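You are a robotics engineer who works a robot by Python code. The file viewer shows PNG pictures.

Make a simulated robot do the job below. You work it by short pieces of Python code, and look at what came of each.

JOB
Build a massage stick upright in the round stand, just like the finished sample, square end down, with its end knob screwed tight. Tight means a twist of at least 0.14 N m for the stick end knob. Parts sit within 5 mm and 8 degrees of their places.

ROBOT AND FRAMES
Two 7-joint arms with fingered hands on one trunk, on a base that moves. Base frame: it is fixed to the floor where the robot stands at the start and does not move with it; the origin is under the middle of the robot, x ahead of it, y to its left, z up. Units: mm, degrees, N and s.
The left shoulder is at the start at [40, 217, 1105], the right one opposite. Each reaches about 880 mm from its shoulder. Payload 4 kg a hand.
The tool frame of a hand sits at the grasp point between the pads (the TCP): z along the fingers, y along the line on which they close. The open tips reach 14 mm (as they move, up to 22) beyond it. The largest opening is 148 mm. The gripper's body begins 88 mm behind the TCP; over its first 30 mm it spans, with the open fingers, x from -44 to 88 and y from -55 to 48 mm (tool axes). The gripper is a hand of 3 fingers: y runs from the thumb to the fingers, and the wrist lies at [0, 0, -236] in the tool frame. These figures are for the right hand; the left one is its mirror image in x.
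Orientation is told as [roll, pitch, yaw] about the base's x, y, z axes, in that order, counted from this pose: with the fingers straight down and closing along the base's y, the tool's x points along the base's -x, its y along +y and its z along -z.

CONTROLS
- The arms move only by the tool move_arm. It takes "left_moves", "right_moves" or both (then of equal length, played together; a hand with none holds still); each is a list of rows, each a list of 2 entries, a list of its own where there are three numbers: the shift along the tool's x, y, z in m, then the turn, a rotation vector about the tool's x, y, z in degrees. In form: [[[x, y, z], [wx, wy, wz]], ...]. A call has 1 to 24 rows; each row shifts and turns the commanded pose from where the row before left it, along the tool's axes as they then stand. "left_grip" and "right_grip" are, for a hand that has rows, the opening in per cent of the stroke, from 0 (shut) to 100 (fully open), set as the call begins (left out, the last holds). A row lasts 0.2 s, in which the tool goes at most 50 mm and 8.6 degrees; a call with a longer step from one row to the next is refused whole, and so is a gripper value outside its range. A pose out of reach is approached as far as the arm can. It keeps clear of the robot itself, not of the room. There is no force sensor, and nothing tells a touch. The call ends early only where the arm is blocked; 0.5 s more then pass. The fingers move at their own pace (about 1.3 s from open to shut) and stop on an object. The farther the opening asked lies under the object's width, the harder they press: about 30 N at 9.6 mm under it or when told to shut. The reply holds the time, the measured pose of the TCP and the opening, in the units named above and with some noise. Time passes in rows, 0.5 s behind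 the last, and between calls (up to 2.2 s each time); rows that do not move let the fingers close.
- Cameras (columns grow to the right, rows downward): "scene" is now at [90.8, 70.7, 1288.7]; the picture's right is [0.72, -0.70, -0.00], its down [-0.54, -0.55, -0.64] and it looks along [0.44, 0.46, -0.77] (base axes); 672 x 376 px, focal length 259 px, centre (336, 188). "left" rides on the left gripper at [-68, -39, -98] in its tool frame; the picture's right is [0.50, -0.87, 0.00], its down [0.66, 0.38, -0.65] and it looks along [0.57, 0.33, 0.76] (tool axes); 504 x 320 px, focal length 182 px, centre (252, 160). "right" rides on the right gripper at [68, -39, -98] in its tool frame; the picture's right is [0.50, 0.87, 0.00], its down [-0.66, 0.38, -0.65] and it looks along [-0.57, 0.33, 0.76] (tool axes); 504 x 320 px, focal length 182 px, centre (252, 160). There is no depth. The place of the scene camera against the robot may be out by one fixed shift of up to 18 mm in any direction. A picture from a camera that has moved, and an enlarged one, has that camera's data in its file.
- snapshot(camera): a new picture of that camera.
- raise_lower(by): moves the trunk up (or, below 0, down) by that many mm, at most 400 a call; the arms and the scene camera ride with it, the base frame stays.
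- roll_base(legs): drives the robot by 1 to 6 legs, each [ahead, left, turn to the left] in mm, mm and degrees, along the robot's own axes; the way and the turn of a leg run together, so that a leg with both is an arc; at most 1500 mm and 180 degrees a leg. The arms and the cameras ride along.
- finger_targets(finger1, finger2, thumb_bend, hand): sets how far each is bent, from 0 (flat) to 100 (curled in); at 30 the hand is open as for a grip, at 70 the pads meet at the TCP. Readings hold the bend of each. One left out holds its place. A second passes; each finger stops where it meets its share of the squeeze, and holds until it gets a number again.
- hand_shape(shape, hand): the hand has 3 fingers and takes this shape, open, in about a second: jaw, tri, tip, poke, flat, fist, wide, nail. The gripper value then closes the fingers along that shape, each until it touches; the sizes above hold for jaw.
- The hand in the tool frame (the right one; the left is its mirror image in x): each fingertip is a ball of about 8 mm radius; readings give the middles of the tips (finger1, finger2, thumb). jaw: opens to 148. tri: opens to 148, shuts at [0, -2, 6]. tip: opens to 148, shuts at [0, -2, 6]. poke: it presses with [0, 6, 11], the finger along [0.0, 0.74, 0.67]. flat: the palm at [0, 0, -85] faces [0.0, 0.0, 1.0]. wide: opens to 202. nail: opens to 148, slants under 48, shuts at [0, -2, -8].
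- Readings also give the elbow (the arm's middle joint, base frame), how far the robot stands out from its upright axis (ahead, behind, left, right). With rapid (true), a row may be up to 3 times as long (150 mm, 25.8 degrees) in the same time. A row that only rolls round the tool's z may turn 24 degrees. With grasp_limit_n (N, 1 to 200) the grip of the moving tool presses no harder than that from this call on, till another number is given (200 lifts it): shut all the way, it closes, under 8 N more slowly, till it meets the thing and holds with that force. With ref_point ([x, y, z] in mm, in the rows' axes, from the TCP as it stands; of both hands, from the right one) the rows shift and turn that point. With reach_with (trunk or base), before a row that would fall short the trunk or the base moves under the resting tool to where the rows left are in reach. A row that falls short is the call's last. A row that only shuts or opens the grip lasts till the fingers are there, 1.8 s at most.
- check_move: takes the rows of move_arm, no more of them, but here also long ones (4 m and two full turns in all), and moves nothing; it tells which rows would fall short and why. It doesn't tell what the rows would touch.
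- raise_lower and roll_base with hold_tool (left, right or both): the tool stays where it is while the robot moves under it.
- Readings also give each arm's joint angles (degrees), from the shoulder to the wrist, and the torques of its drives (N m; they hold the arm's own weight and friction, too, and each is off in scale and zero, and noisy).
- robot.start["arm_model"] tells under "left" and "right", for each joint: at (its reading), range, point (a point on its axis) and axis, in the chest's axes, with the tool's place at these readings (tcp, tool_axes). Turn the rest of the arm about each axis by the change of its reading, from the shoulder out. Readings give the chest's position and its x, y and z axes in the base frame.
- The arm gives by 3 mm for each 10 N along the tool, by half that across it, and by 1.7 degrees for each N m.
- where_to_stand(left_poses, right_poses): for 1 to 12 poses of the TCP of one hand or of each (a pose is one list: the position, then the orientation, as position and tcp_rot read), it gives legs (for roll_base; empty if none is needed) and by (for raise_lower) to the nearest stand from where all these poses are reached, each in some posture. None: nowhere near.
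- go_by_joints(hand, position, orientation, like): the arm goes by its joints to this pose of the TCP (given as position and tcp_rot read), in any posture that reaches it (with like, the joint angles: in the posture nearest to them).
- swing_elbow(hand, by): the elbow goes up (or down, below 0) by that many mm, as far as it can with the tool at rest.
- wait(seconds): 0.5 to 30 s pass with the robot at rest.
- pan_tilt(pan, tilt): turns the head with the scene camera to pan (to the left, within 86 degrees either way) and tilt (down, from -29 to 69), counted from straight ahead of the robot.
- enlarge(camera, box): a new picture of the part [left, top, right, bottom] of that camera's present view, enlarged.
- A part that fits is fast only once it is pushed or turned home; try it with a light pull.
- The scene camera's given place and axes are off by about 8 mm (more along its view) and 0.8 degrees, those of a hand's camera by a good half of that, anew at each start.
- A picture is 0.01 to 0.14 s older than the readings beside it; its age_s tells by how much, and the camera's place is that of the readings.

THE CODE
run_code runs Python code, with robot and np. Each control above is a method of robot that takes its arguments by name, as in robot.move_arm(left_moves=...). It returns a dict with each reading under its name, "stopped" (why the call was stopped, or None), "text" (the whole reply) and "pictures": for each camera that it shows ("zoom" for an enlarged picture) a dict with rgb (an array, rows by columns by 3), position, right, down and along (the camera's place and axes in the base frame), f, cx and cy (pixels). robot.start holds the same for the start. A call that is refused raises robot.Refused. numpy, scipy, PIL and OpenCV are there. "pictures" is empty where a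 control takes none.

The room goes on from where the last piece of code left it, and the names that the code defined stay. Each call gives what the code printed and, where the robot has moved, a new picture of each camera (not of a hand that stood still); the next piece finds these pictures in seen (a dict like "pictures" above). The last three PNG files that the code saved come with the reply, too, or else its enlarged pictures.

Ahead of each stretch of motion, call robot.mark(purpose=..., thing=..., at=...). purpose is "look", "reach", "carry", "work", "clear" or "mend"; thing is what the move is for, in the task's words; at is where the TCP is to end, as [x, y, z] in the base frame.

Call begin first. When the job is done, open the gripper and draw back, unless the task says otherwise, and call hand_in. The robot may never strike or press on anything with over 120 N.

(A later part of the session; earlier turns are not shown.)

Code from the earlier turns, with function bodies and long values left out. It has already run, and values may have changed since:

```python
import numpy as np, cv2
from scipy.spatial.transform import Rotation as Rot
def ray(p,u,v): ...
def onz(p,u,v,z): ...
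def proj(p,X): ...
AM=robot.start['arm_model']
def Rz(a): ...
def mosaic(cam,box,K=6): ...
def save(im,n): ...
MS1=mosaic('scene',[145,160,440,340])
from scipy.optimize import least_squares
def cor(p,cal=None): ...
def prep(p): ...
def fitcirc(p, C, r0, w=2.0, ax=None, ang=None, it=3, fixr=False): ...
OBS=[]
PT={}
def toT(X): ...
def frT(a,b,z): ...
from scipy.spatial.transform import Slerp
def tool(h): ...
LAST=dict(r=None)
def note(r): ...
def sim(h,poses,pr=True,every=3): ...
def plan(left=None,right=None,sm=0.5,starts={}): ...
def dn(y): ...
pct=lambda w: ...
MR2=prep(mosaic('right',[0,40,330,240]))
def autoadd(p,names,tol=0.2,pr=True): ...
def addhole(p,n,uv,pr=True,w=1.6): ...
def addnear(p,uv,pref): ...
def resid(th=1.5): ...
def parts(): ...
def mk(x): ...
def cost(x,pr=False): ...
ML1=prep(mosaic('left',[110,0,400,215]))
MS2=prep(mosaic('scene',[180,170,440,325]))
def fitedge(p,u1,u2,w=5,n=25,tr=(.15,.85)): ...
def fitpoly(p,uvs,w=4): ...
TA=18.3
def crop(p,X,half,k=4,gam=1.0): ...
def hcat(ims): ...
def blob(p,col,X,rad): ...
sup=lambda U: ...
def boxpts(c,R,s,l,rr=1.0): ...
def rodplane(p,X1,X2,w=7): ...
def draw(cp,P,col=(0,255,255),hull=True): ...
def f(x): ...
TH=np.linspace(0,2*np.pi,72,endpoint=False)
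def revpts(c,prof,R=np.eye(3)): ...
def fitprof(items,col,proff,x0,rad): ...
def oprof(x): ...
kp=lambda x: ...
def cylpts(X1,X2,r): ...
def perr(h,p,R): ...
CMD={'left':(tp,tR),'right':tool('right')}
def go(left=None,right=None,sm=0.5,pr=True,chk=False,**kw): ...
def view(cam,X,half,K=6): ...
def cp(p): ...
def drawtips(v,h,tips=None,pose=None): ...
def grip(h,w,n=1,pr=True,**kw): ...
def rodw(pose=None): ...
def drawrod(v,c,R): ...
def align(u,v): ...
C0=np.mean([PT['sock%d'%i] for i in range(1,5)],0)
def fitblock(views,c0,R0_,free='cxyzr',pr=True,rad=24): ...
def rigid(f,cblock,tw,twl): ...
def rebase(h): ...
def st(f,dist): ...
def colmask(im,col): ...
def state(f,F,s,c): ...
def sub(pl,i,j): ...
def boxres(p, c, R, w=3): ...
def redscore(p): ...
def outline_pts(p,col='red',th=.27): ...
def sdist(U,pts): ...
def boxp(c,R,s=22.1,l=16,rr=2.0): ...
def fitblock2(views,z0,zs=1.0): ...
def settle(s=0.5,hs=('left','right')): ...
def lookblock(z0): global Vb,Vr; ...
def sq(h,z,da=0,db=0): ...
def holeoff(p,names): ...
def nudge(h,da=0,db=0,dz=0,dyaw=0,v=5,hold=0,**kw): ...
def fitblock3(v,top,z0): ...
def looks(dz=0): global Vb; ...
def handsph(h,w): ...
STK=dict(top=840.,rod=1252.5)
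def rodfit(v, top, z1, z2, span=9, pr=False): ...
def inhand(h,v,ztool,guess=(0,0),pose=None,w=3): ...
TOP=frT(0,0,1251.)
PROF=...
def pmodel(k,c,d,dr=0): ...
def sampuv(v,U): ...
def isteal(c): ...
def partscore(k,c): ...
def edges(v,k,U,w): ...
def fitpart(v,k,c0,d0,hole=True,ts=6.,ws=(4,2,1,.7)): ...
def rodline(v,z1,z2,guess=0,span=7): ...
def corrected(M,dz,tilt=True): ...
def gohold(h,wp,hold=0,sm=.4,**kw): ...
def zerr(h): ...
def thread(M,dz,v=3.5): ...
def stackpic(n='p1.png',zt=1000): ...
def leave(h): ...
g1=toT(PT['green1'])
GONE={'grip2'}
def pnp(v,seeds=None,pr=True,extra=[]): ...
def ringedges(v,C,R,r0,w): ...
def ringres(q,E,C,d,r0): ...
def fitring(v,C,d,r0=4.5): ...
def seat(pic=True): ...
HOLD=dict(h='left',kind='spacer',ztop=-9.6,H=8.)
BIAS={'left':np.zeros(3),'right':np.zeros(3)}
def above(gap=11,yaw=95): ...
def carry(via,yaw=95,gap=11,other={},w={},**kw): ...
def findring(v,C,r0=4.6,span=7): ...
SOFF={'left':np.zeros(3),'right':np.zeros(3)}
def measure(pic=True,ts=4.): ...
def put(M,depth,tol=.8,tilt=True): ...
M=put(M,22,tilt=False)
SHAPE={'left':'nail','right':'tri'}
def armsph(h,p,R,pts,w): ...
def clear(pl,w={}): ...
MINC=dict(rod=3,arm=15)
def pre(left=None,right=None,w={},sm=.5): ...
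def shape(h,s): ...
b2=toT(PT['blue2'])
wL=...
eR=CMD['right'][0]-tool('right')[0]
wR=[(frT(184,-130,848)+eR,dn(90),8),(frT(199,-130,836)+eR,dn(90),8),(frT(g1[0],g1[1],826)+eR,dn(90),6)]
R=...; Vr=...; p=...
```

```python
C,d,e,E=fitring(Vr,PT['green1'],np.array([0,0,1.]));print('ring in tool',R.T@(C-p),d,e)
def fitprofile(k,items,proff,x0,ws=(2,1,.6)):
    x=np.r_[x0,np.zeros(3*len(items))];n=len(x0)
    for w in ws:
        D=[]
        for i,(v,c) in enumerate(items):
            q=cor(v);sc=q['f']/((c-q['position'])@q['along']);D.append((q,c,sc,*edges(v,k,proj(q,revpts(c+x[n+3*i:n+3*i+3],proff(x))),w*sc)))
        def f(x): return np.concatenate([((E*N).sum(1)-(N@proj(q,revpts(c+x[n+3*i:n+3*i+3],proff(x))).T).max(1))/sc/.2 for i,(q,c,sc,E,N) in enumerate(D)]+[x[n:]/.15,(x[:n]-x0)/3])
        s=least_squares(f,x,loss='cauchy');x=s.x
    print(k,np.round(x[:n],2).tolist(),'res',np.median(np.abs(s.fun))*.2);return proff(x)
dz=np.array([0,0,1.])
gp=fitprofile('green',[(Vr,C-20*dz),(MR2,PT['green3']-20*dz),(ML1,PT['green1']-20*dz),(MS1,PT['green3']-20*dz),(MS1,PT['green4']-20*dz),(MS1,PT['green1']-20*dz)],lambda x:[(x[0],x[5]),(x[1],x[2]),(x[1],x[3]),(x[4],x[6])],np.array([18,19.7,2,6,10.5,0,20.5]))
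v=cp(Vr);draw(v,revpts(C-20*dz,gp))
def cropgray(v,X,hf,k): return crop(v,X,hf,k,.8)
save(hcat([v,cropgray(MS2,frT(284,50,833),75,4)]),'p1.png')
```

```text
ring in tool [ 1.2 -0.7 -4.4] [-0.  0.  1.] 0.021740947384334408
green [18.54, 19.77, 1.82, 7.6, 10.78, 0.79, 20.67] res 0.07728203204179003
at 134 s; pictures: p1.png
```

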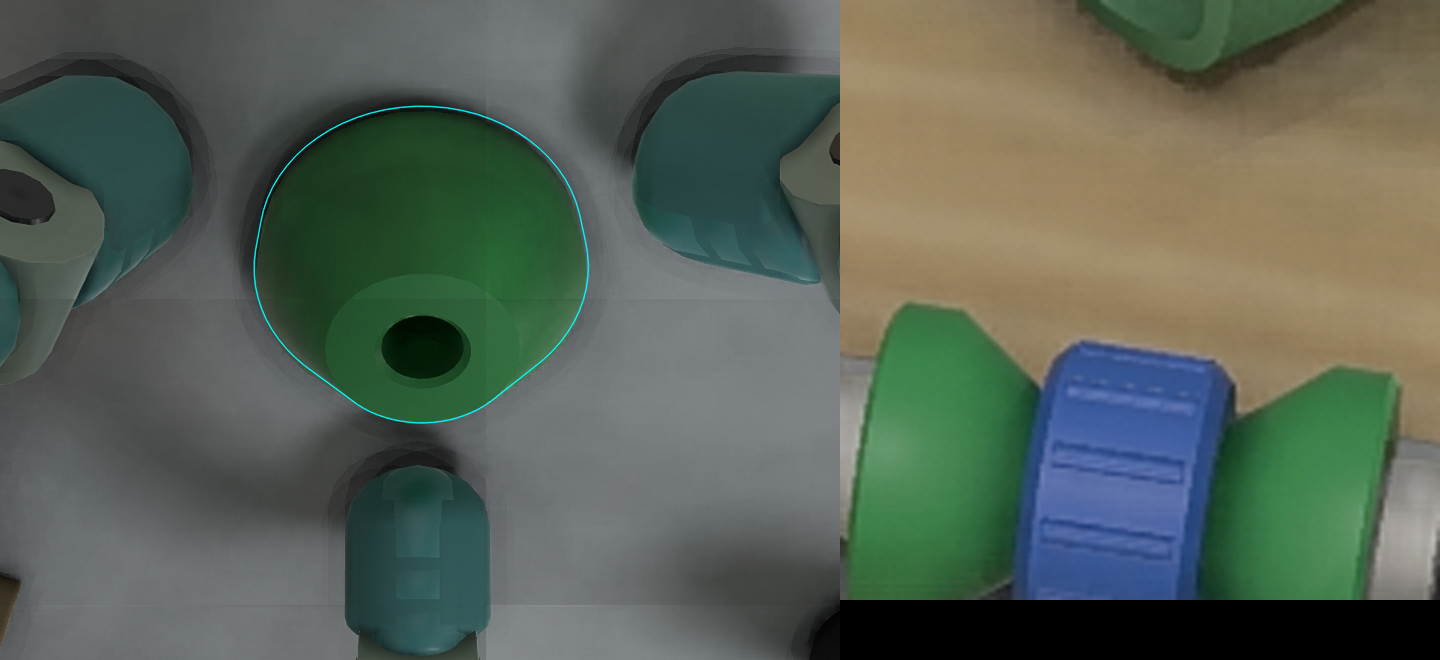

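```python
MZ=810.8
PROF['green']=[(18.5,0),(19.75,1.1),(19.75,6.9),(10.8,20)];PROF['neerg']=[(r_,20-z) for r_,z in PROF['green']][::-1]
pc,Rc=CMD['right'];e0=zerr('right')
r=gohold('right',[(pc+Rc@[1.0,-.6,3.2],Rc,2.5)]);print('dz',zerr('right')-e0)
p,R=tool('right');Vr=view('right',p,(41,26));C,d,e,E=fitring(Vr,PT['green1'],dz);ct=R.T@(C-p);print(ct)
r=grip('right',0,n=2,grasp_limit_n=9)
robot.mark(purpose='carry',thing='green cone',at=frT(0,0,1275).tolist())
pc,Rc=CMD['right'];T_=Rz(TA)
r=gohold('right',[(pc+T_@[-2,0,8],Rc,5),(pc+T_@[-28,-3,28],Rc,14)]);print(r['right_fingertips'])
HOLD=dict(h='right',kind='green',ztop=ct[2],name='green cone');GONE.add('green1')
Z=seat()
```

```text
t 135.2 None w 58.4 err ([1.24, 0.12, -1.73], [0.04, 0.12, -0.1]) tq [24.38, -2.55, 4.57, -0.88, -0.01, 0.01, -0.07]
dz 0.7829397955409831
[ 0.9  0.3 -7.2]
t 137.0 stopped None chest z 1232.2
  right T [ 208.5 -129.4  823.4] rot [0.0, 0.0, 108.2] w 34.6 q [  81.   -2. -113.   52. -106.   79.   21.] elbowT [  -5.6 -284.8 1167.2]
     tips [[21.9, 12.7, 4.9], [-22.1, 13.0, 4.8], [-0.4, -23.0, 5.1]] tq [25.09, -2.06, 4.76, -0.53, 0.03, -0.04, 0.03]
   err ([1.2, -0.2, -2.17], [0.02, 0.09, -0.1]) bend [61.0, 61.0, 61.0]
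t 139.0 None w 8.6 err ([0.88, 0.85, -1.25], [-0.05, 0.25, -0.26]) tq [25.72, -1.25, 5.4, -0.64, 0.12, 0.23, -0.07]
[[11.9, 7.2, 6.3], [-9.7, 6.4, 6.7], [-0.1, -11.7, 5.8]]
ring: top in tool [ 2.9 -0.7 -7.7] tilt [11.6 -0.3] res 0.068
numpy/_core/fromnumeric.py:3860: RuntimeWarning: Mean of empty slice.
  return _methods._mean(a, axis=axis, dtype=dtype,
numpy/_core/_methods.py:144: RuntimeWarning: invalid value encountered in scalar divide
  ret = ret.dtype.type(ret / rcount)
outline: bottom in tool [-1.2 -0.6 11.9] tilt [11.6 -0.3] n 0 res nan dr 0.00
at 139 s; pictures: scene, right, p1.png
```

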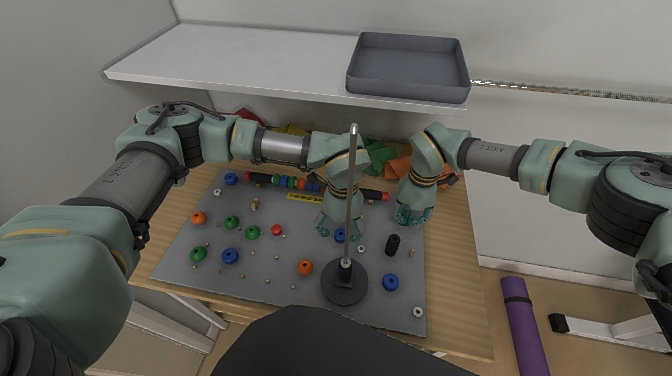

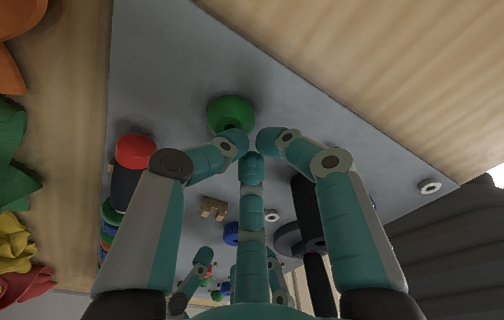

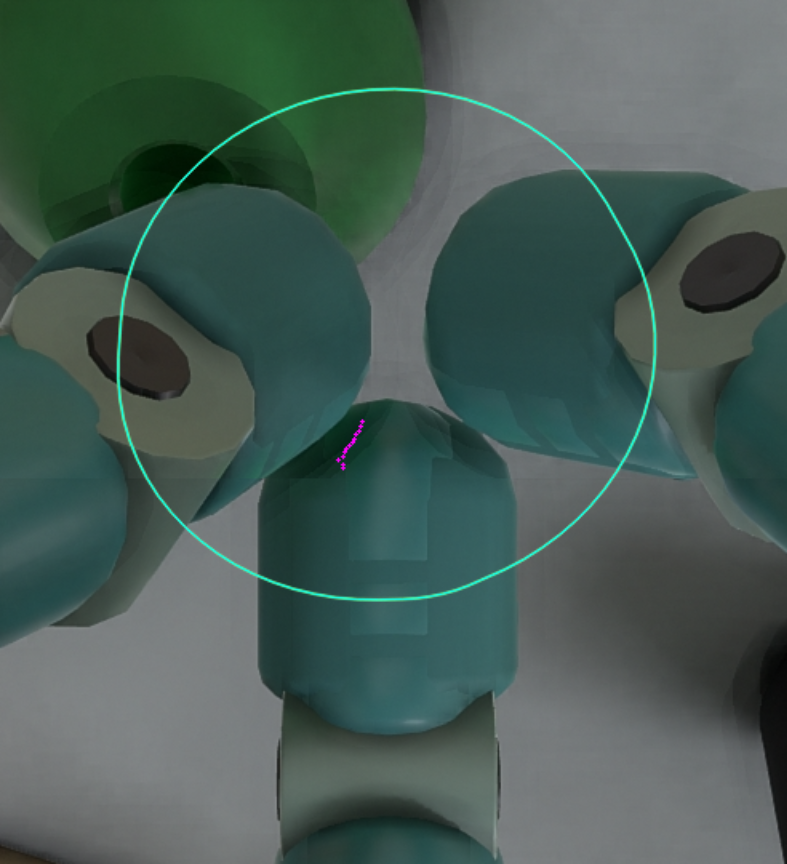

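```python
GONE.discard('green1')
robot.mark(purpose='mend',thing='green cone',at=frT(g1[0],g1[1],809).tolist())
shape('right','nail')
def relocate(n,h,near=6):
    v=view(h,PT[n],(41,26));C=findring(v,PT[n],span=near);C,r_,e=fitcirc(cor(v),onz(cor(v),*proj(cor(v),C),PT[n][2]),4.5,w=1.5);print(n,'moved',Rz(-TA)@(C-PT[n]),r_.round(2),e.round(2));return C,v
C,v=relocate('green1','right',10)
cp_=cp(v);draw(cp_,C+4.5*np.c_[np.cos(TH),np.sin(TH),0*TH]);save(cp_,'p1.png')
```

```text
green1 moved [-8.3  1.7  0. ] 4.54 0.02
at 140 s; pictures: scene, right, p1.png
```

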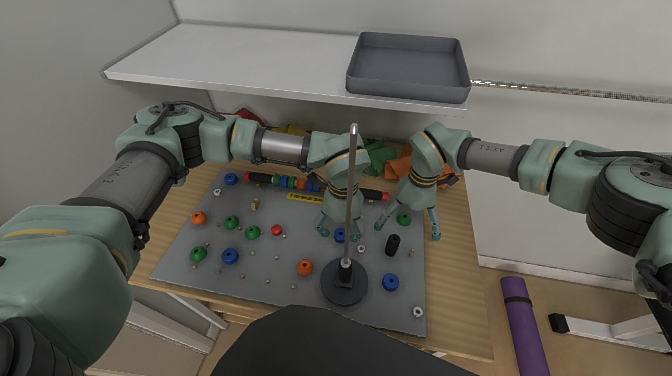

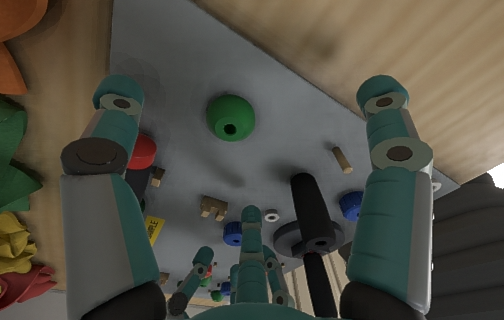

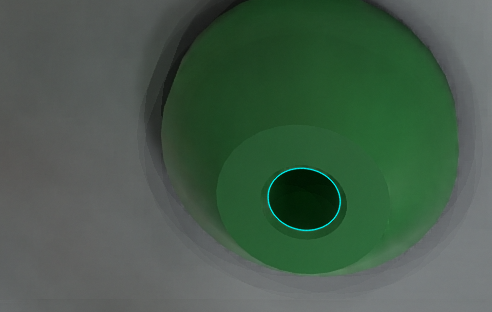

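```python
PT['green1']=C.copy();OBS[:]=[o for o in OBS if o[1]!='green1']
p,R=tool('right');eR=CMD['right'][0]-p;g1=toT(C)
wR=[(frT(g1[0]-4,g1[1],844)+eR,dn(90),3.5),(frT(g1[0],g1[1],834)+eR,dn(90),5),(frT(g1[0],g1[1],824)+eR,dn(90),5)]
if pre(None,wR,dict(right=48)):
    r=go(right=wR,right_grip=pct(47))
    p,R=tool('right');Vr=view('right',p,(70,55));C,d,e,E=fitring(Vr,PT['green1'],dz);ct=R.T@(C-p);print(ct)
    v=cp(Vr);drawtips(v,'right');save(v,'p1.png')
```

```text
right 12 rows; clearance {'rod': (134, 0, 6), 'shelf': (9, 5, 14), 'wall': (647, 5, 6)} limit j2 22 end q [  82.   -1. -113.   55. -106.   79.   23.]
arm to arm 60 at row 0
t 144.9 stopped None chest z 1232.2
  right T [ 195.5 -129.   825. ] rot [0.1, 0.0, 108.2] w 47.7 q [  82.   -0. -113.   57. -107.   78.   25.] elbowT [  -3.2 -295.2 1171.9]
     tips [[27.3, 16.0, -8.0], [-27.7, 16.4, -8.3], [0.0, -32.2, -7.7]] tq [24.66, -2.75, 5.06, -0.9, -0.03, -0.04, 0.0]
   right err ([-0.73, 1.39, -1.48], [0.13, 0.17, -0.09])
[ 1.  -2.1 -7. ]
at 145 s; pictures: scene, right, p1.png
```

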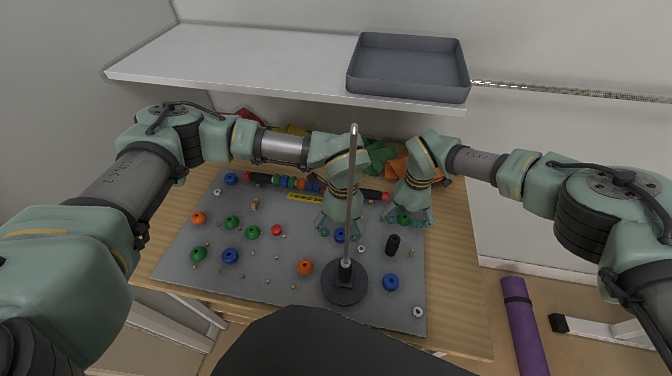

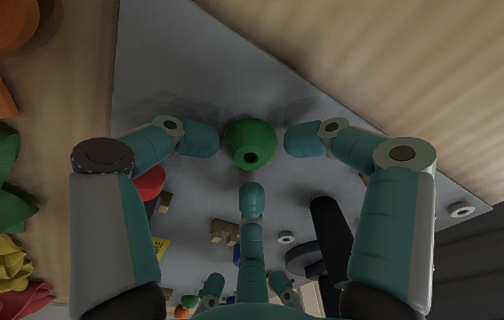

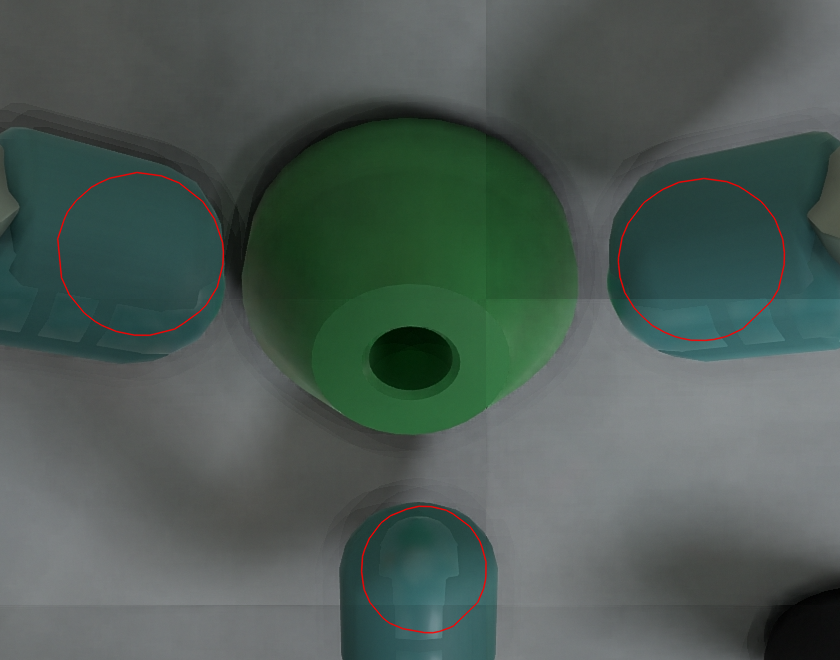

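```python
pc,Rc=CMD['right'];e0=zerr('right')
r=gohold('right',[(pc+Rc@[1.0,-2.0,6],Rc,4),(pc+Rc@[1.0,-2.0,15.8],Rc,4)]);print('dz',zerr('right')-e0)
p,R=tool('right');Vr=view('right',p-18*R[:,2],(41,26));C,d,e,E=fitring(Vr,PT['green1'],dz);ct=R.T@(C-p);print(ct)
r=grip('right',0,n=2,grasp_limit_n=7)
robot.mark(purpose='carry',thing='green cone',at=frT(0,0,1262).tolist())
pc,Rc=CMD['right']
r=gohold('right',[(pc+[0,0,24],Rc,7)]);print(r['right_fingertips'])
HOLD=dict(h='right',kind='green',ztop=ct[2],name='green cone');GONE.add('green1')
Z=seat()
```

```text
t 146.5 None w 47.5 err ([0.08, 0.51, 0.35], [-0.06, 0.1, -0.14]) tq [23.61, -3.06, 4.4, -0.77, -0.07, -0.16, 0.02]
dz 1.836093864176405
[  0.    0.7 -21.4]
t 147.7 stopped None chest z 1232.2
  right T [ 197.8 -129.9  808.6] rot [0.0, 0.0, 108.2] w 35.2 q [  80.   -1. -113.   54. -107.   78.   24.] elbowT [  -4.4 -289.5 1160.5]
     tips [[22.4, 11.8, -9.2], [-21.2, 12.2, -8.8], [-0.1, -26.8, -8.9]] tq [25.07, -2.62, 5.12, -0.11, 0.01, 0.07, 0.07]
   err ([-0.78, 0.75, -1.0], [0.0, 0.2, -0.16]) bend [66.0, 67.0, 53.0]
t 149.4 None w 34.9 err ([0.34, 0.36, -0.81], [0.01, 0.17, -0.2]) tq [25.52, -1.76, 5.15, -0.64, 0.11, 0.23, -0.02]
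[[22.4, 11.8, -9.2], [-21.1, 9.8, -8.5], [-0.1, -26.8, -8.9]]
ring: top in tool [  0.9  -1.3 -22.7] tilt [-0.5  0.7] res 0.021
outline: bottom in tool [-2.5  1.   0.6] tilt [ 0.9 -1.8] n 91 res 0.07 dr 0.50
at 149 s; pictures: scene, right, p1.png
```

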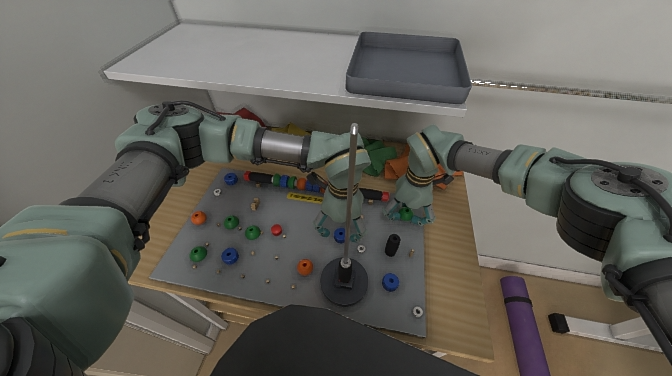

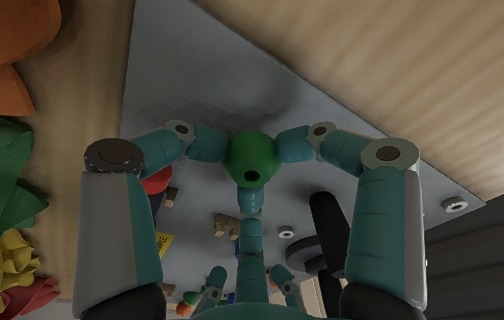

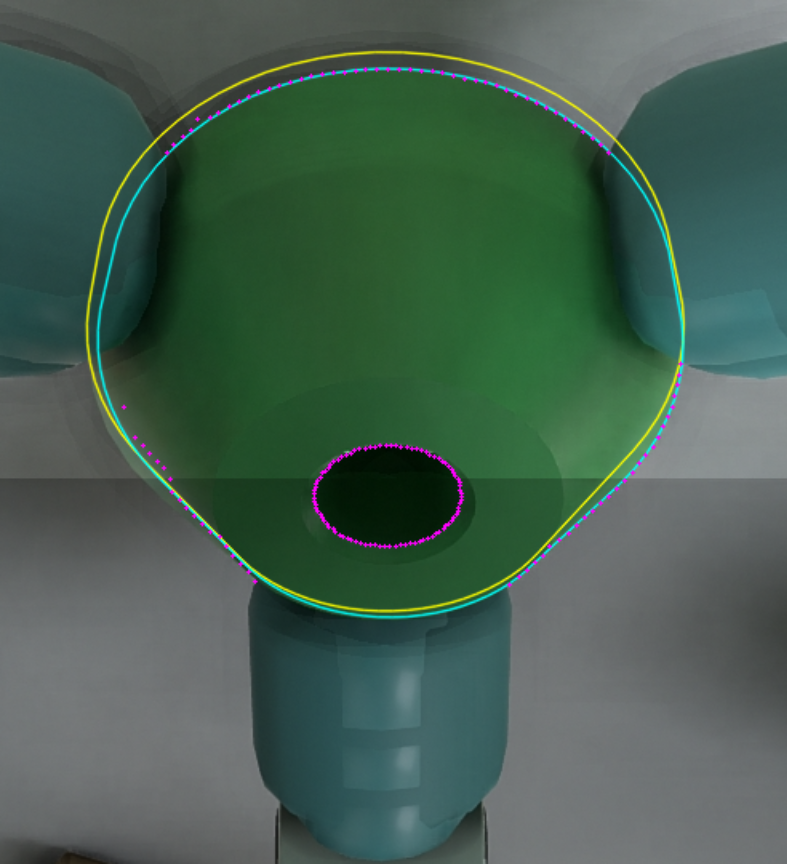

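```python
import inspect
def measure(pic=True,ts=4.):
    h,k=HOLD['h'],HOLD['kind'];p,R=tool(h);Hk=PROF[k][-1][1];ring=k not in('grip','knob')
    c0=p+R@HOLD['c'];d0=R@HOLD['d']
    base=robot.snapshot(camera=h)['pictures'][h];base['cam']=h;ub=proj(cor(base),c0+d0*Hk)
    Vh=prep(mosaic(h,[ub[0]-41,40,ub[0]+41,ub[1]+(40 if not ring else 20)]));Vs=view('scene',c0+d0*Hk/2-[0,0,18],(45,45+Hk*.35))
    A=[];o=[];tl=[];ims=[];F={}
    for v in(Vh,Vs):
        q=cor(v);c1=c0 if v is Vh else c0+SOFF[h]
        if ring:
            if v is Vh: C,dd,e,E=fitring(v,c0+d0*Hk,d0)
            else:
                C,_,e=fitcirc(q,findring(v,c1+d0*Hk),4.6,w=1.2,it=3);E=ringedges(v,C,np.eye(3),4.6,.8)
            f=dict(c=C-dd*(Hk-.7),d=dd,n=len(E),res=e,hole=1,dr=0,E=E)
        else: f=fitpart(v,k,c1,d0,ts=ts,hole=(k!='knob' and v is Vh))
        F[v['cam']]=f
        rr=max(r_ for r_,_ in PROF[k]);hz=np.linalg.norm((q['position']-c0)[:2]);zmax=min(TOP[2]-3,c0[2]-(q['position'][2]-c0[2])*rr/(hz-rr)-8)
        zmin=max(zmax-(280 if v is Vh else 45),STK['top']+3)
        side,ro,sl,cf=rodline(v,min(zmin,zmax-8),zmax)
        if v is Vs: sl=0
        A.append(side[:2]);o.append((f['c']-TOP)@side-ro);tl.append(f['d']@side-sl)
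        print('  %s: n %d res %.2f | rod %.2f slope %.3f conf %.1f | off %.2f tilt %.2f'%(v['cam'],f['n'],f['res'],ro,sl,cf,o[-1],np.degrees(tl[-1])))
        w=cp(v);w['rgb']=(255*(w['rgb']/255.)**.75).astype(np.uint8);draw(w,pmodel(k,f['c'],f['d'],f['dr'])[0],(255,255,0));draw(w,cylpts(TOP+side*(ro-sl*250)-[0,0,250],TOP+side*ro,4))
        for e in f['E']: cv2.circle(w['rgb'],tuple(int(x) for x in e),1,(255,0,255),-1)
        ims.append(w)
    off=np.r_[np.linalg.solve(A,o),0];til=np.r_[np.linalg.solve(A,tl),0];fs=F['scene']
    gap=F[h]['c'][2]-TOP[2];SOFF[h]=fs['c']-F[h]['c']
    print('offset T',np.round(Rz(-TA)@off,2).tolist()[:2],'tilt T',np.round(np.degrees(Rz(-TA)@til),2).tolist()[:2],'gap %.1f / %.1f'%(gap,fs['c'][2]-TOP[2]),'in tool',R.T@(F[h]['c']-p),'soff',Rz(-TA)@SOFF[h])
    if pic: save(hcat(ims),'p1.png')
    d=til+[0,0,1];d/=np.linalg.norm(d)
    HOLD['c']=R.T@(F[h]['c']-p);HOLD['d']=R.T@d
    return dict(off=off,d=d,c=F[h]['c'],p=p,R=R,F=F,gap=gap)
def setseat(Z): Hk=PROF[HOLD['kind']][-1][1];HOLD.update(c=Z['ct']-Z['dt']*(Hk-.7),d=Z['dt'])
setseat(Z);SOFF['right']=Rz(TA)@[-1,0,-3.]
BIAS['right']=Rz(TA)@[-1.2,.8,0];BIAS['left']=Rz(TA)@[.7,2.0,0]
M=carry([(frT(160,-135,862),dn(90),22),(frT(125,-142,1000),dn(92))],gap=10)
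```

```text
right 18 rows; clearance {'rod': (11, 15, 4), 'shelf': (14, 0, 14), 'wall': (521, 17, 6)} limit j2 21 end q [131.  -2. -90.  86. -85. 111.  37.]
arm to arm 46 at row 8
t 153.4 None w 34.7 q [131.  -2. -90.  87. -84. 110.  38.] err ([0.62, -0.72, -0.31], [0.07, 0.17, -0.17])
  right: n 90 res 0.02 | rod -1.27 slope 0.001 conf 6.0 | off 1.59 tilt -0.44
  scene: n 90 res 0.13 | rod 0.20 slope 0.000 conf 2.8 | off -1.78 tilt -0.09
offset T [-0.63, -1.86] tilt T [0.56, -0.03] gap 9.8 / 7.7 in tool [ 1.3 -1.9 -3.5] soff [-1.5 -1.6 -2.1]
at 153 s; pictures: scene, right, p1.png
```

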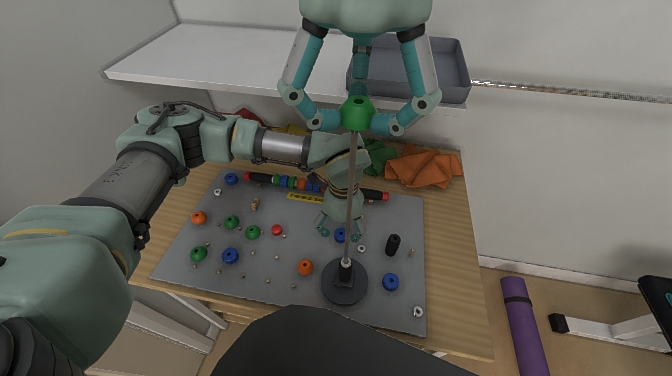

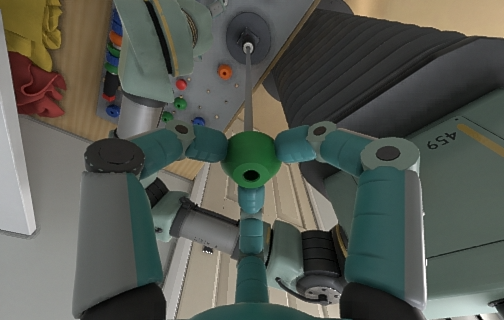

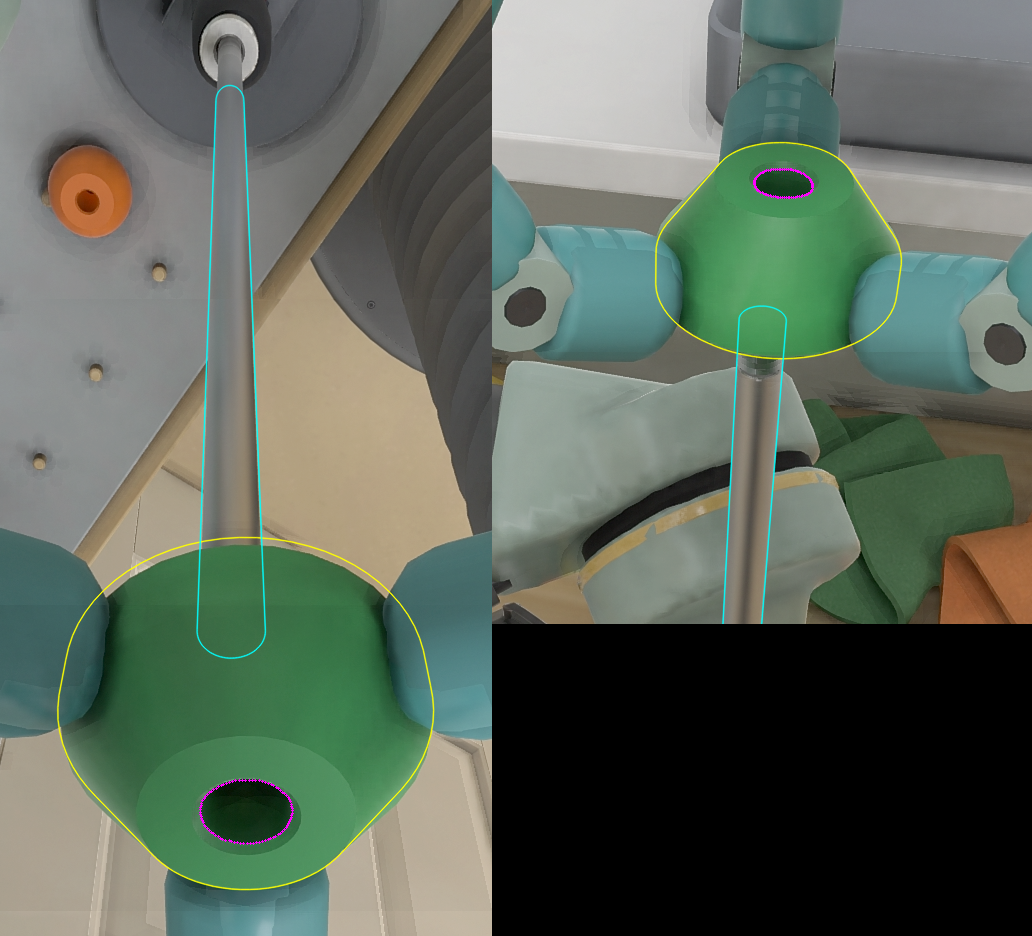

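```python
def put(M,depth,tol=1.1,tilt=True):
    h=HOLD['h']
    robot.mark(purpose='work',thing=HOLD['name']+' onto the rod',at=(M['p']-M['off']-[0,0,M['gap']+depth]).tolist())
    for k in range(3):
        if np.linalg.norm(M['off'])<=tol and (k or not tilt or np.degrees(np.hypot(*M['d'][:2]))<1.5): break
        gohold(h,[(*corrected(M,-max(0,M['gap']-5.5),tilt and k==0),4,2)],hold=1);M=measure()
    if np.linalg.norm(M['off'])>tol: print('not aligned');return None
    e0=zerr(h);p1,R1=corrected(M,0,False);g=M['gap']
    r=gohold(h,[(p1-[0,0,max(g-4,.5)],R1,4,2),(p1-[0,0,g+5],R1,3.5),(p1-[0,0,g+depth],R1,12)]);print('load dz',round(zerr(h)-e0,1),r[h+'_fingertips'])
    p,R=tool(h);c=p+R@HOLD['c']+[0,0,PROF[HOLD['kind']][-1][1]];save(hcat([view(h,c,(41,40)),view('scene',c,(35,35))]),'p2.png');return M
M=put(M,36,tilt=False)
```

```text
t 154.4 None w 34.7 err ([-0.26, 0.08, -2.36], [-0.02, 0.25, -0.2]) tq [16.61, 5.06, 5.27, -4.29, 0.03, 0.02, 0.03]
  right: n 90 res 0.02 | rod -0.44 slope -0.001 conf 6.4 | off -0.62 tilt -0.48
  scene: n 90 res 0.13 | rod 0.20 slope 0.000 conf 2.8 | off 1.50 tilt 0.01
offset T [-0.32, 1.47] tilt T [0.55, 0.07] gap 3.4 / 2.7 in tool [ 1.3 -1.9 -3.5] soff [-1.4 -1.  -0.8]
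t 155.3 None w 34.7 err ([0.75, 1.13, -1.89], [0.03, 0.16, -0.28]) tq [17.76, 4.48, 5.3, -4.88, 0.08, 0.08, 0.03]
  right: n 90 res 0.02 | rod -2.30 slope 0.000 conf 6.1 | off 0.41 tilt -0.40
  scene: n 90 res 0.11 | rod 0.20 slope 0.000 conf 2.9 | off -0.11 tilt -0.08
offset T [-0.4, -0.16] tilt T [0.51, -0.03] gap 3.9 / 3.0 in tool [ 1.3 -1.9 -3.5] soff [-2.1 -2.1 -0.9]
t 157.4 None w 34.9 err ([0.1, 0.39, -1.43], [-0.02, 0.13, -0.14]) tq [17.14, 3.66, 5.12, -4.11, -0.03, -0.04, 0.07]
load dz 0.5 [[22.4, 11.8, -9.2], [-21.4, 11.4, -8.5], [-0.1, -26.8, -8.9]]
at 157 s; pictures: scene, right, p1.png, p2.png
```

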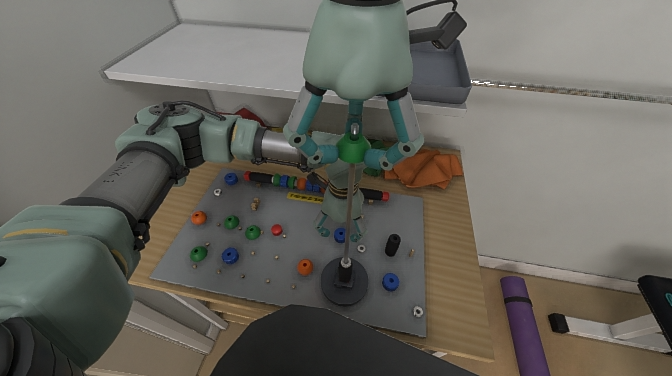

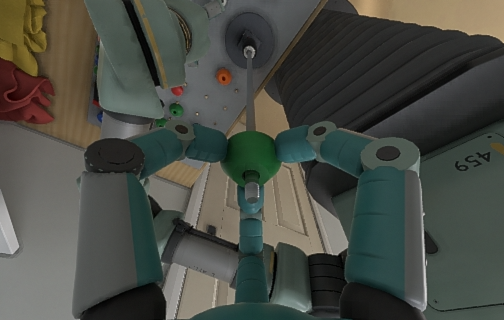

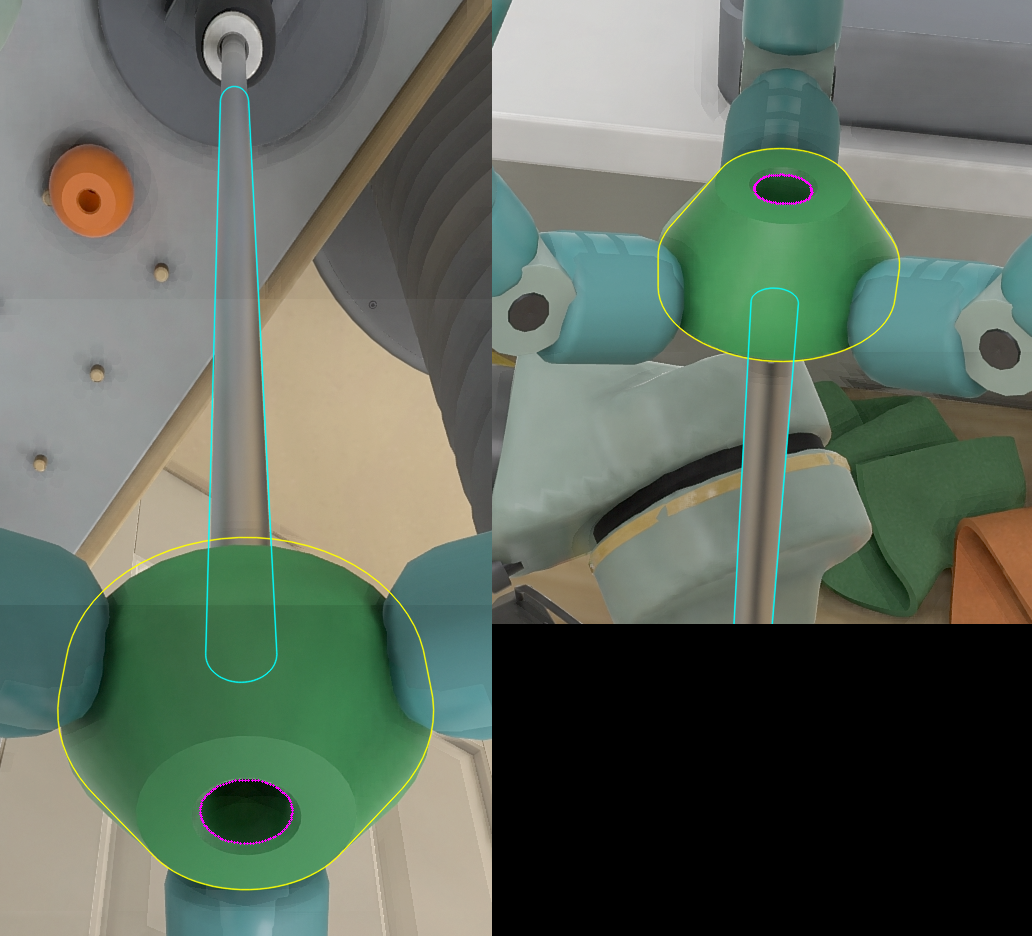

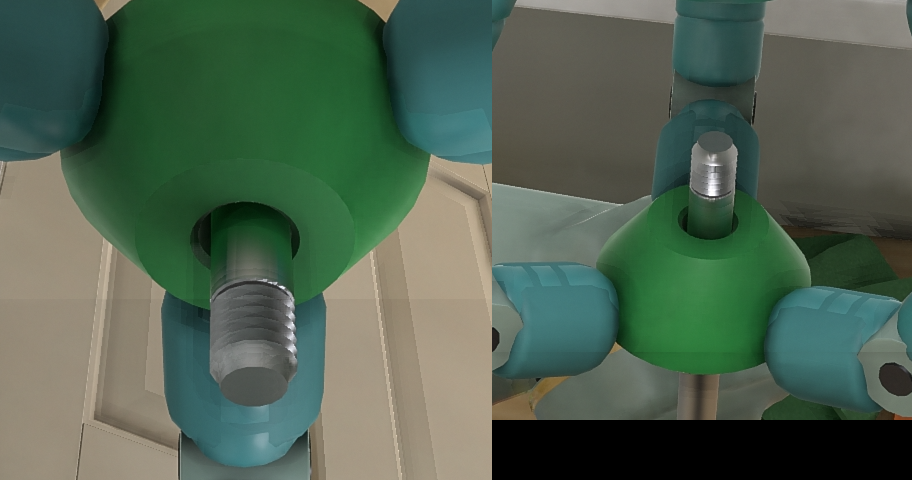

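```python
import inspect
ps={c:robot.snapshot(camera=c)['pictures'][c] for c in ('scene','left','right')}
save(cv2.resize(ps['scene']['rgb'],None,fx=2,fy=2,interpolation=cv2.INTER_CUBIC),'p1.png')
save(cv2.resize(np.hstack([ps['left']['rgb'],ps['right']['rgb']]),None,fx=1.8,fy=1.8,interpolation=cv2.INTER_CUBIC),'p2.png')
for h in('left','right'): print(h,toT(CMD[h][0]),toT(tool(h)[0]),LAST['r'][h+'_joint angles'],LAST['r'][h+'_grip_width'],LAST['r'][h+'_fingertips'])
print(HOLD)
print([k for k in LAST['r']])
```

```text
left [111.4  28.2 862. ] [110.7  28.8 862.8] [74.1, 36.0, -92.9, 108.2, -137.1, 99.5, 54.1] 59.2 [[-32.0, 18.8, 6.4], [32.5, 18.6, 5.8], [0.2, -38.0, 6.1]]
right [  -1.6    2.3 1213.4] [  -1.5    2.7 1212. ] [126.2, -1.9, -90.6, 92.5, -86.2, 104.7, 44.3] 34.9 [[22.4, 11.8, -9.2], [-21.4, 11.4, -8.5], [-0.1, -26.8, -8.9]]
{'h': 'right', 'kind': 'green', 'ztop': np.float64(-21.431544809967903), 'name': 'green cone', 'c': array([ 1.3, -1.9, -3.5]), 'd': array([-0.,  0., -1.])}
['stopped', 'text', 't', 'left_position', 'left_tcp_rot', 'left_grip_width', 'left_shape', 'left_bend', 'left_fingertips', 'left_joint angles', 'left_joint torques', 'left_elbow', 'right_position', 'right_tcp_rot', 'right_grip_width', 'right_shape', 'right_bend', 'right_fingertips', 'right_joint angles', 'right_joint torques', 'right_elbow', "right joints allow a turn about the tool's z of", 'trunk travel left (down, up)', 'robot x, y, heading', 'stands out', 'chest position', 'chest axes', 'head pan, tilt', 'pictures']
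at 157 s; pictures: p1.png, p2.png
```

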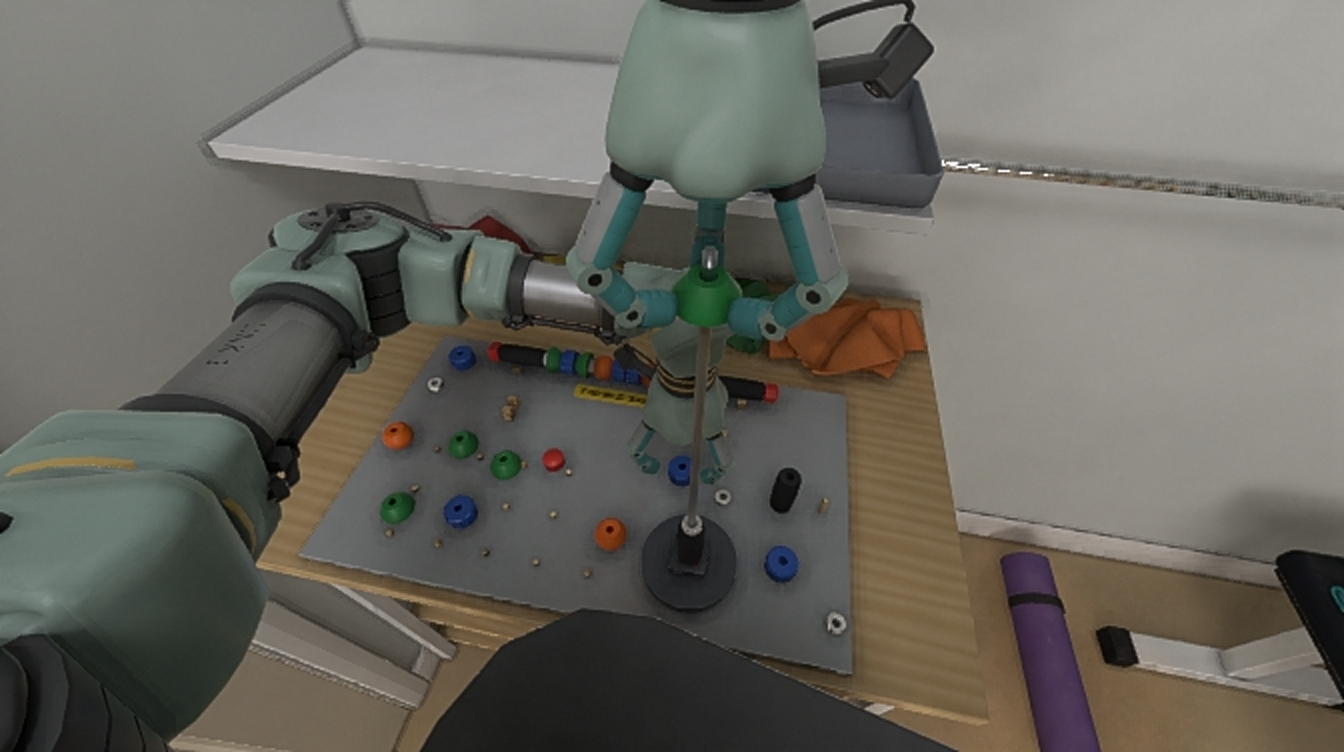

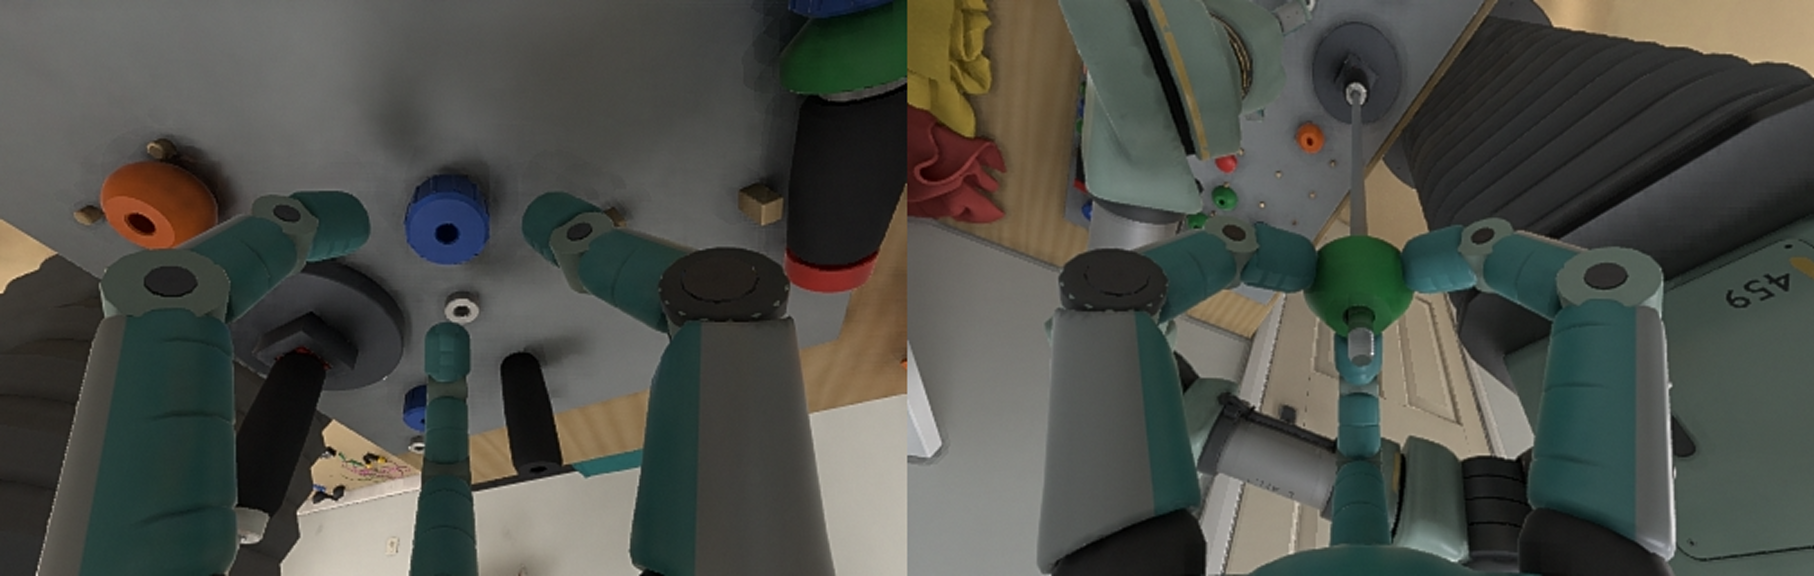

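```python
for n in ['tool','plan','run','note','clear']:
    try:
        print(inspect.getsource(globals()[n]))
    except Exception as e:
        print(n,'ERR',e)
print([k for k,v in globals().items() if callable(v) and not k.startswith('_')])
v=view('left',PT['blue2'],(41,35));C,d,e,E=fitring(v,findring(v,PT['blue2']),np.array([0,0,1.]));print(toT(C),d,e)
C2,r_,e2=fitcirc(cor(v),onz(cor(v),*proj(cor(v),C),832),4.5,w=1.5);print(toT(C2),r_,e2)
f=fitpart(v,'blue',C-[0,0,22],np.array([0,0,1.]),ts=1);print(toT(f['c']),f['d'],f['res'],f['dr'])
w=cp(v);draw(w,pmodel('blue',f['c'],f['d'],f['dr'])[0]);save(cv2.resize(w['rgb'],None,fx=1.6,fy=1.6),'p1.png')
```

```text
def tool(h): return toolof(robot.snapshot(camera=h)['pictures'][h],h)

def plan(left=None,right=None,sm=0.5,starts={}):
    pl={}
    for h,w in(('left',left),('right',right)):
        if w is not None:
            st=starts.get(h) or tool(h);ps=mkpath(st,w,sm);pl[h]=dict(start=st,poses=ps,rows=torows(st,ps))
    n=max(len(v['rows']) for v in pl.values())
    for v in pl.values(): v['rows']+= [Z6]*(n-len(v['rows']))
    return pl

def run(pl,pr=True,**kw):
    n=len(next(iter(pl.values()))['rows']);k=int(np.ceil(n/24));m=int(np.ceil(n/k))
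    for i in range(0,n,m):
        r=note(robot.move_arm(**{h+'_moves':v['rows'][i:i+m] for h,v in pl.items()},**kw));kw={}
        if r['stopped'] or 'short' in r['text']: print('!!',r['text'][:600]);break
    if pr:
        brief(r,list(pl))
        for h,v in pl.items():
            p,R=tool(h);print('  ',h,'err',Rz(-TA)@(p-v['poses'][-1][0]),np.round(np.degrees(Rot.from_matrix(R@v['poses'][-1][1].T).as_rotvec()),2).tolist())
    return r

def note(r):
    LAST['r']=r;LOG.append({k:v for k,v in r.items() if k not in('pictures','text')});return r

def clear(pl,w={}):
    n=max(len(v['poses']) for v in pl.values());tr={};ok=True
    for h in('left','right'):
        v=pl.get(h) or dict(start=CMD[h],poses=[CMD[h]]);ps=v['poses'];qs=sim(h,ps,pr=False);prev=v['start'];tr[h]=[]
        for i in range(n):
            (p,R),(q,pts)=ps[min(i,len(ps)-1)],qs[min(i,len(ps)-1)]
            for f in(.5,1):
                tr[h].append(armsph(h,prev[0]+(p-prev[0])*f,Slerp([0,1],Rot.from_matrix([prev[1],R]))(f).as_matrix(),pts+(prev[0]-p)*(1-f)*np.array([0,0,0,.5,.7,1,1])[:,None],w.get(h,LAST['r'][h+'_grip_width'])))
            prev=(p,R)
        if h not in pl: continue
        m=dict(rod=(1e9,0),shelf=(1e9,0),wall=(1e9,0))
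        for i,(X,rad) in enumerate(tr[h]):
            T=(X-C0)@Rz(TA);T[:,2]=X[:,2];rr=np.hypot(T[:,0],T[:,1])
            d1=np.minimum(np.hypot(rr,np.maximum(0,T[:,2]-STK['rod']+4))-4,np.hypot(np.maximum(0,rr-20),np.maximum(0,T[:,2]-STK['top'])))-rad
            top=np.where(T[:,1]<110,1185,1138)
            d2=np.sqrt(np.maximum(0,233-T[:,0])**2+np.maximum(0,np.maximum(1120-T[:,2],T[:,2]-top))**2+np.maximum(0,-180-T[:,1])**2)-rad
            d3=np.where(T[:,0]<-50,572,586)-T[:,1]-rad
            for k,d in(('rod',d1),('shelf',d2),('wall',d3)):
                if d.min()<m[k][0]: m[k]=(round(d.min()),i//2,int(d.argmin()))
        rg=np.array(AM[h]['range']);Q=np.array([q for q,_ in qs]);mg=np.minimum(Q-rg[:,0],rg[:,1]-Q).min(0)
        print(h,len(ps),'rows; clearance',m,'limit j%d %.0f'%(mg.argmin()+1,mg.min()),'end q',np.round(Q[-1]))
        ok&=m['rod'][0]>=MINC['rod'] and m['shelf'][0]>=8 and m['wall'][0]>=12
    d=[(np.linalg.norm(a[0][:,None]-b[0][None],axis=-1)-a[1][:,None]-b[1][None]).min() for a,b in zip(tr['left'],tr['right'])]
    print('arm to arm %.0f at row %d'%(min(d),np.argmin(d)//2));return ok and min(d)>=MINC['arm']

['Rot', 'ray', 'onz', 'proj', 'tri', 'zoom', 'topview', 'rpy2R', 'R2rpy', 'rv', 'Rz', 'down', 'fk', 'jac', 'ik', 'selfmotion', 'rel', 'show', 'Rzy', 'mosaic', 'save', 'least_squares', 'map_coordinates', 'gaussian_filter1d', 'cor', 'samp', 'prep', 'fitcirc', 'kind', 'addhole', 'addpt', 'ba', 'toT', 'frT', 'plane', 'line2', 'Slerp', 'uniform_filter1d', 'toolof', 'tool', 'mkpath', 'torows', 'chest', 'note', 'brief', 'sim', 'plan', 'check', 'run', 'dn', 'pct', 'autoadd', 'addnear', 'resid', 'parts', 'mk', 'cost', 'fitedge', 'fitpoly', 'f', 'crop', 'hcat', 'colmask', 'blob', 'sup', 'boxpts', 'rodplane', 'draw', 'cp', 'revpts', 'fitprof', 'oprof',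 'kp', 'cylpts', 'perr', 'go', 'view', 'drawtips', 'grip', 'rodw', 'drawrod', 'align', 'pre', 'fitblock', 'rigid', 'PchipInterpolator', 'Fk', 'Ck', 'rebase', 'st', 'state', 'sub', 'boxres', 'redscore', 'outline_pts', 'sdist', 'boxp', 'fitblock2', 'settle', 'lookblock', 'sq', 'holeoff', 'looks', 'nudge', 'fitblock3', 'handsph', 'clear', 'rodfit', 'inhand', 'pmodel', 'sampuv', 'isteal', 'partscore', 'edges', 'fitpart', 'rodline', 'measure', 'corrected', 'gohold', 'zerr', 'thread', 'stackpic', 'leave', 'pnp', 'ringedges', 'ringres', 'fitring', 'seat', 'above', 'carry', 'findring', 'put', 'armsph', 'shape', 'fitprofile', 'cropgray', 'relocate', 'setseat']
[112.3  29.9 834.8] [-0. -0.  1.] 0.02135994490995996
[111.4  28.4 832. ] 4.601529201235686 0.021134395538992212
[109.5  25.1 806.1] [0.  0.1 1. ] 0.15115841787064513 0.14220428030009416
at 157 s; pictures: p1.png
```

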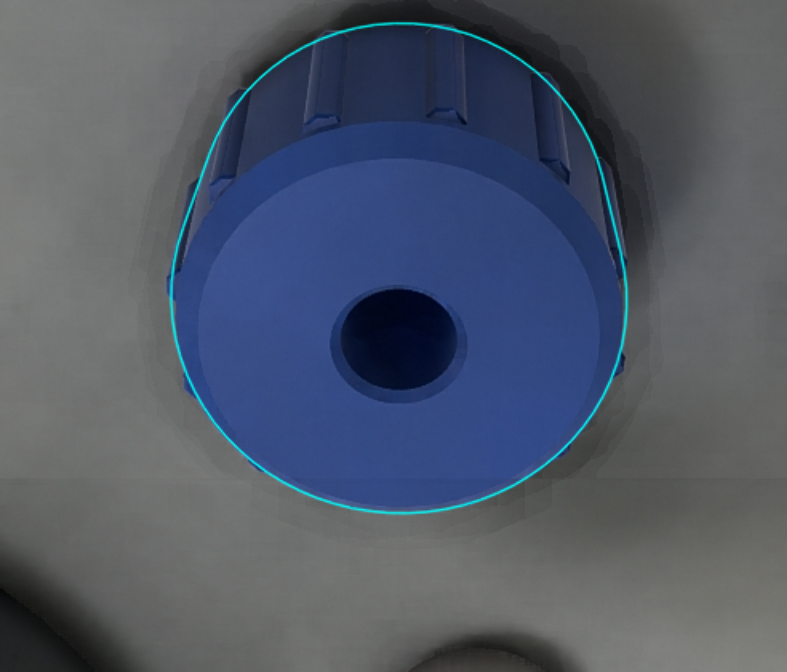

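```python
p,R=tool('right');c=p+R@HOLD['c']
v=view('scene',c,(55,28));w=cp(v);w['rgb']=(255*(w['rgb']/255.)**.7).astype(np.uint8);save(cv2.resize(w['rgb'],None,fx=2.4,fy=2.4,interpolation=cv2.INTER_CUBIC),'p1.png')
v=view('right',c,(75,40));w=cp(v);w['rgb']=(255*(w['rgb']/255.)**.7).astype(np.uint8);save(cv2.resize(w['rgb'],None,fx=1.8,fy=1.8,interpolation=cv2.INTER_CUBIC),'p2.png')
print(AM['left']['range'],AM['right']['range'])
print(toT(robot.snapshot(camera='scene')['pictures']['scene']['position']))
```

```text
[[-66.0, 170.0], [-23.0, 147.0], [-147.0, 147.0], [2.0, 144.0], [-164.0, 164.0], [-164.0, 164.0], [-172.0, 172.0]] [[-66.0, 170.0], [-23.0, 147.0], [-147.0, 147.0], [2.0, 144.0], [-164.0, 164.0], [-164.0, 164.0], [-172.0, 172.0]]
[-240.7  -21.5 1418.2]
at 157 s; pictures: p1.png, p2.png
```

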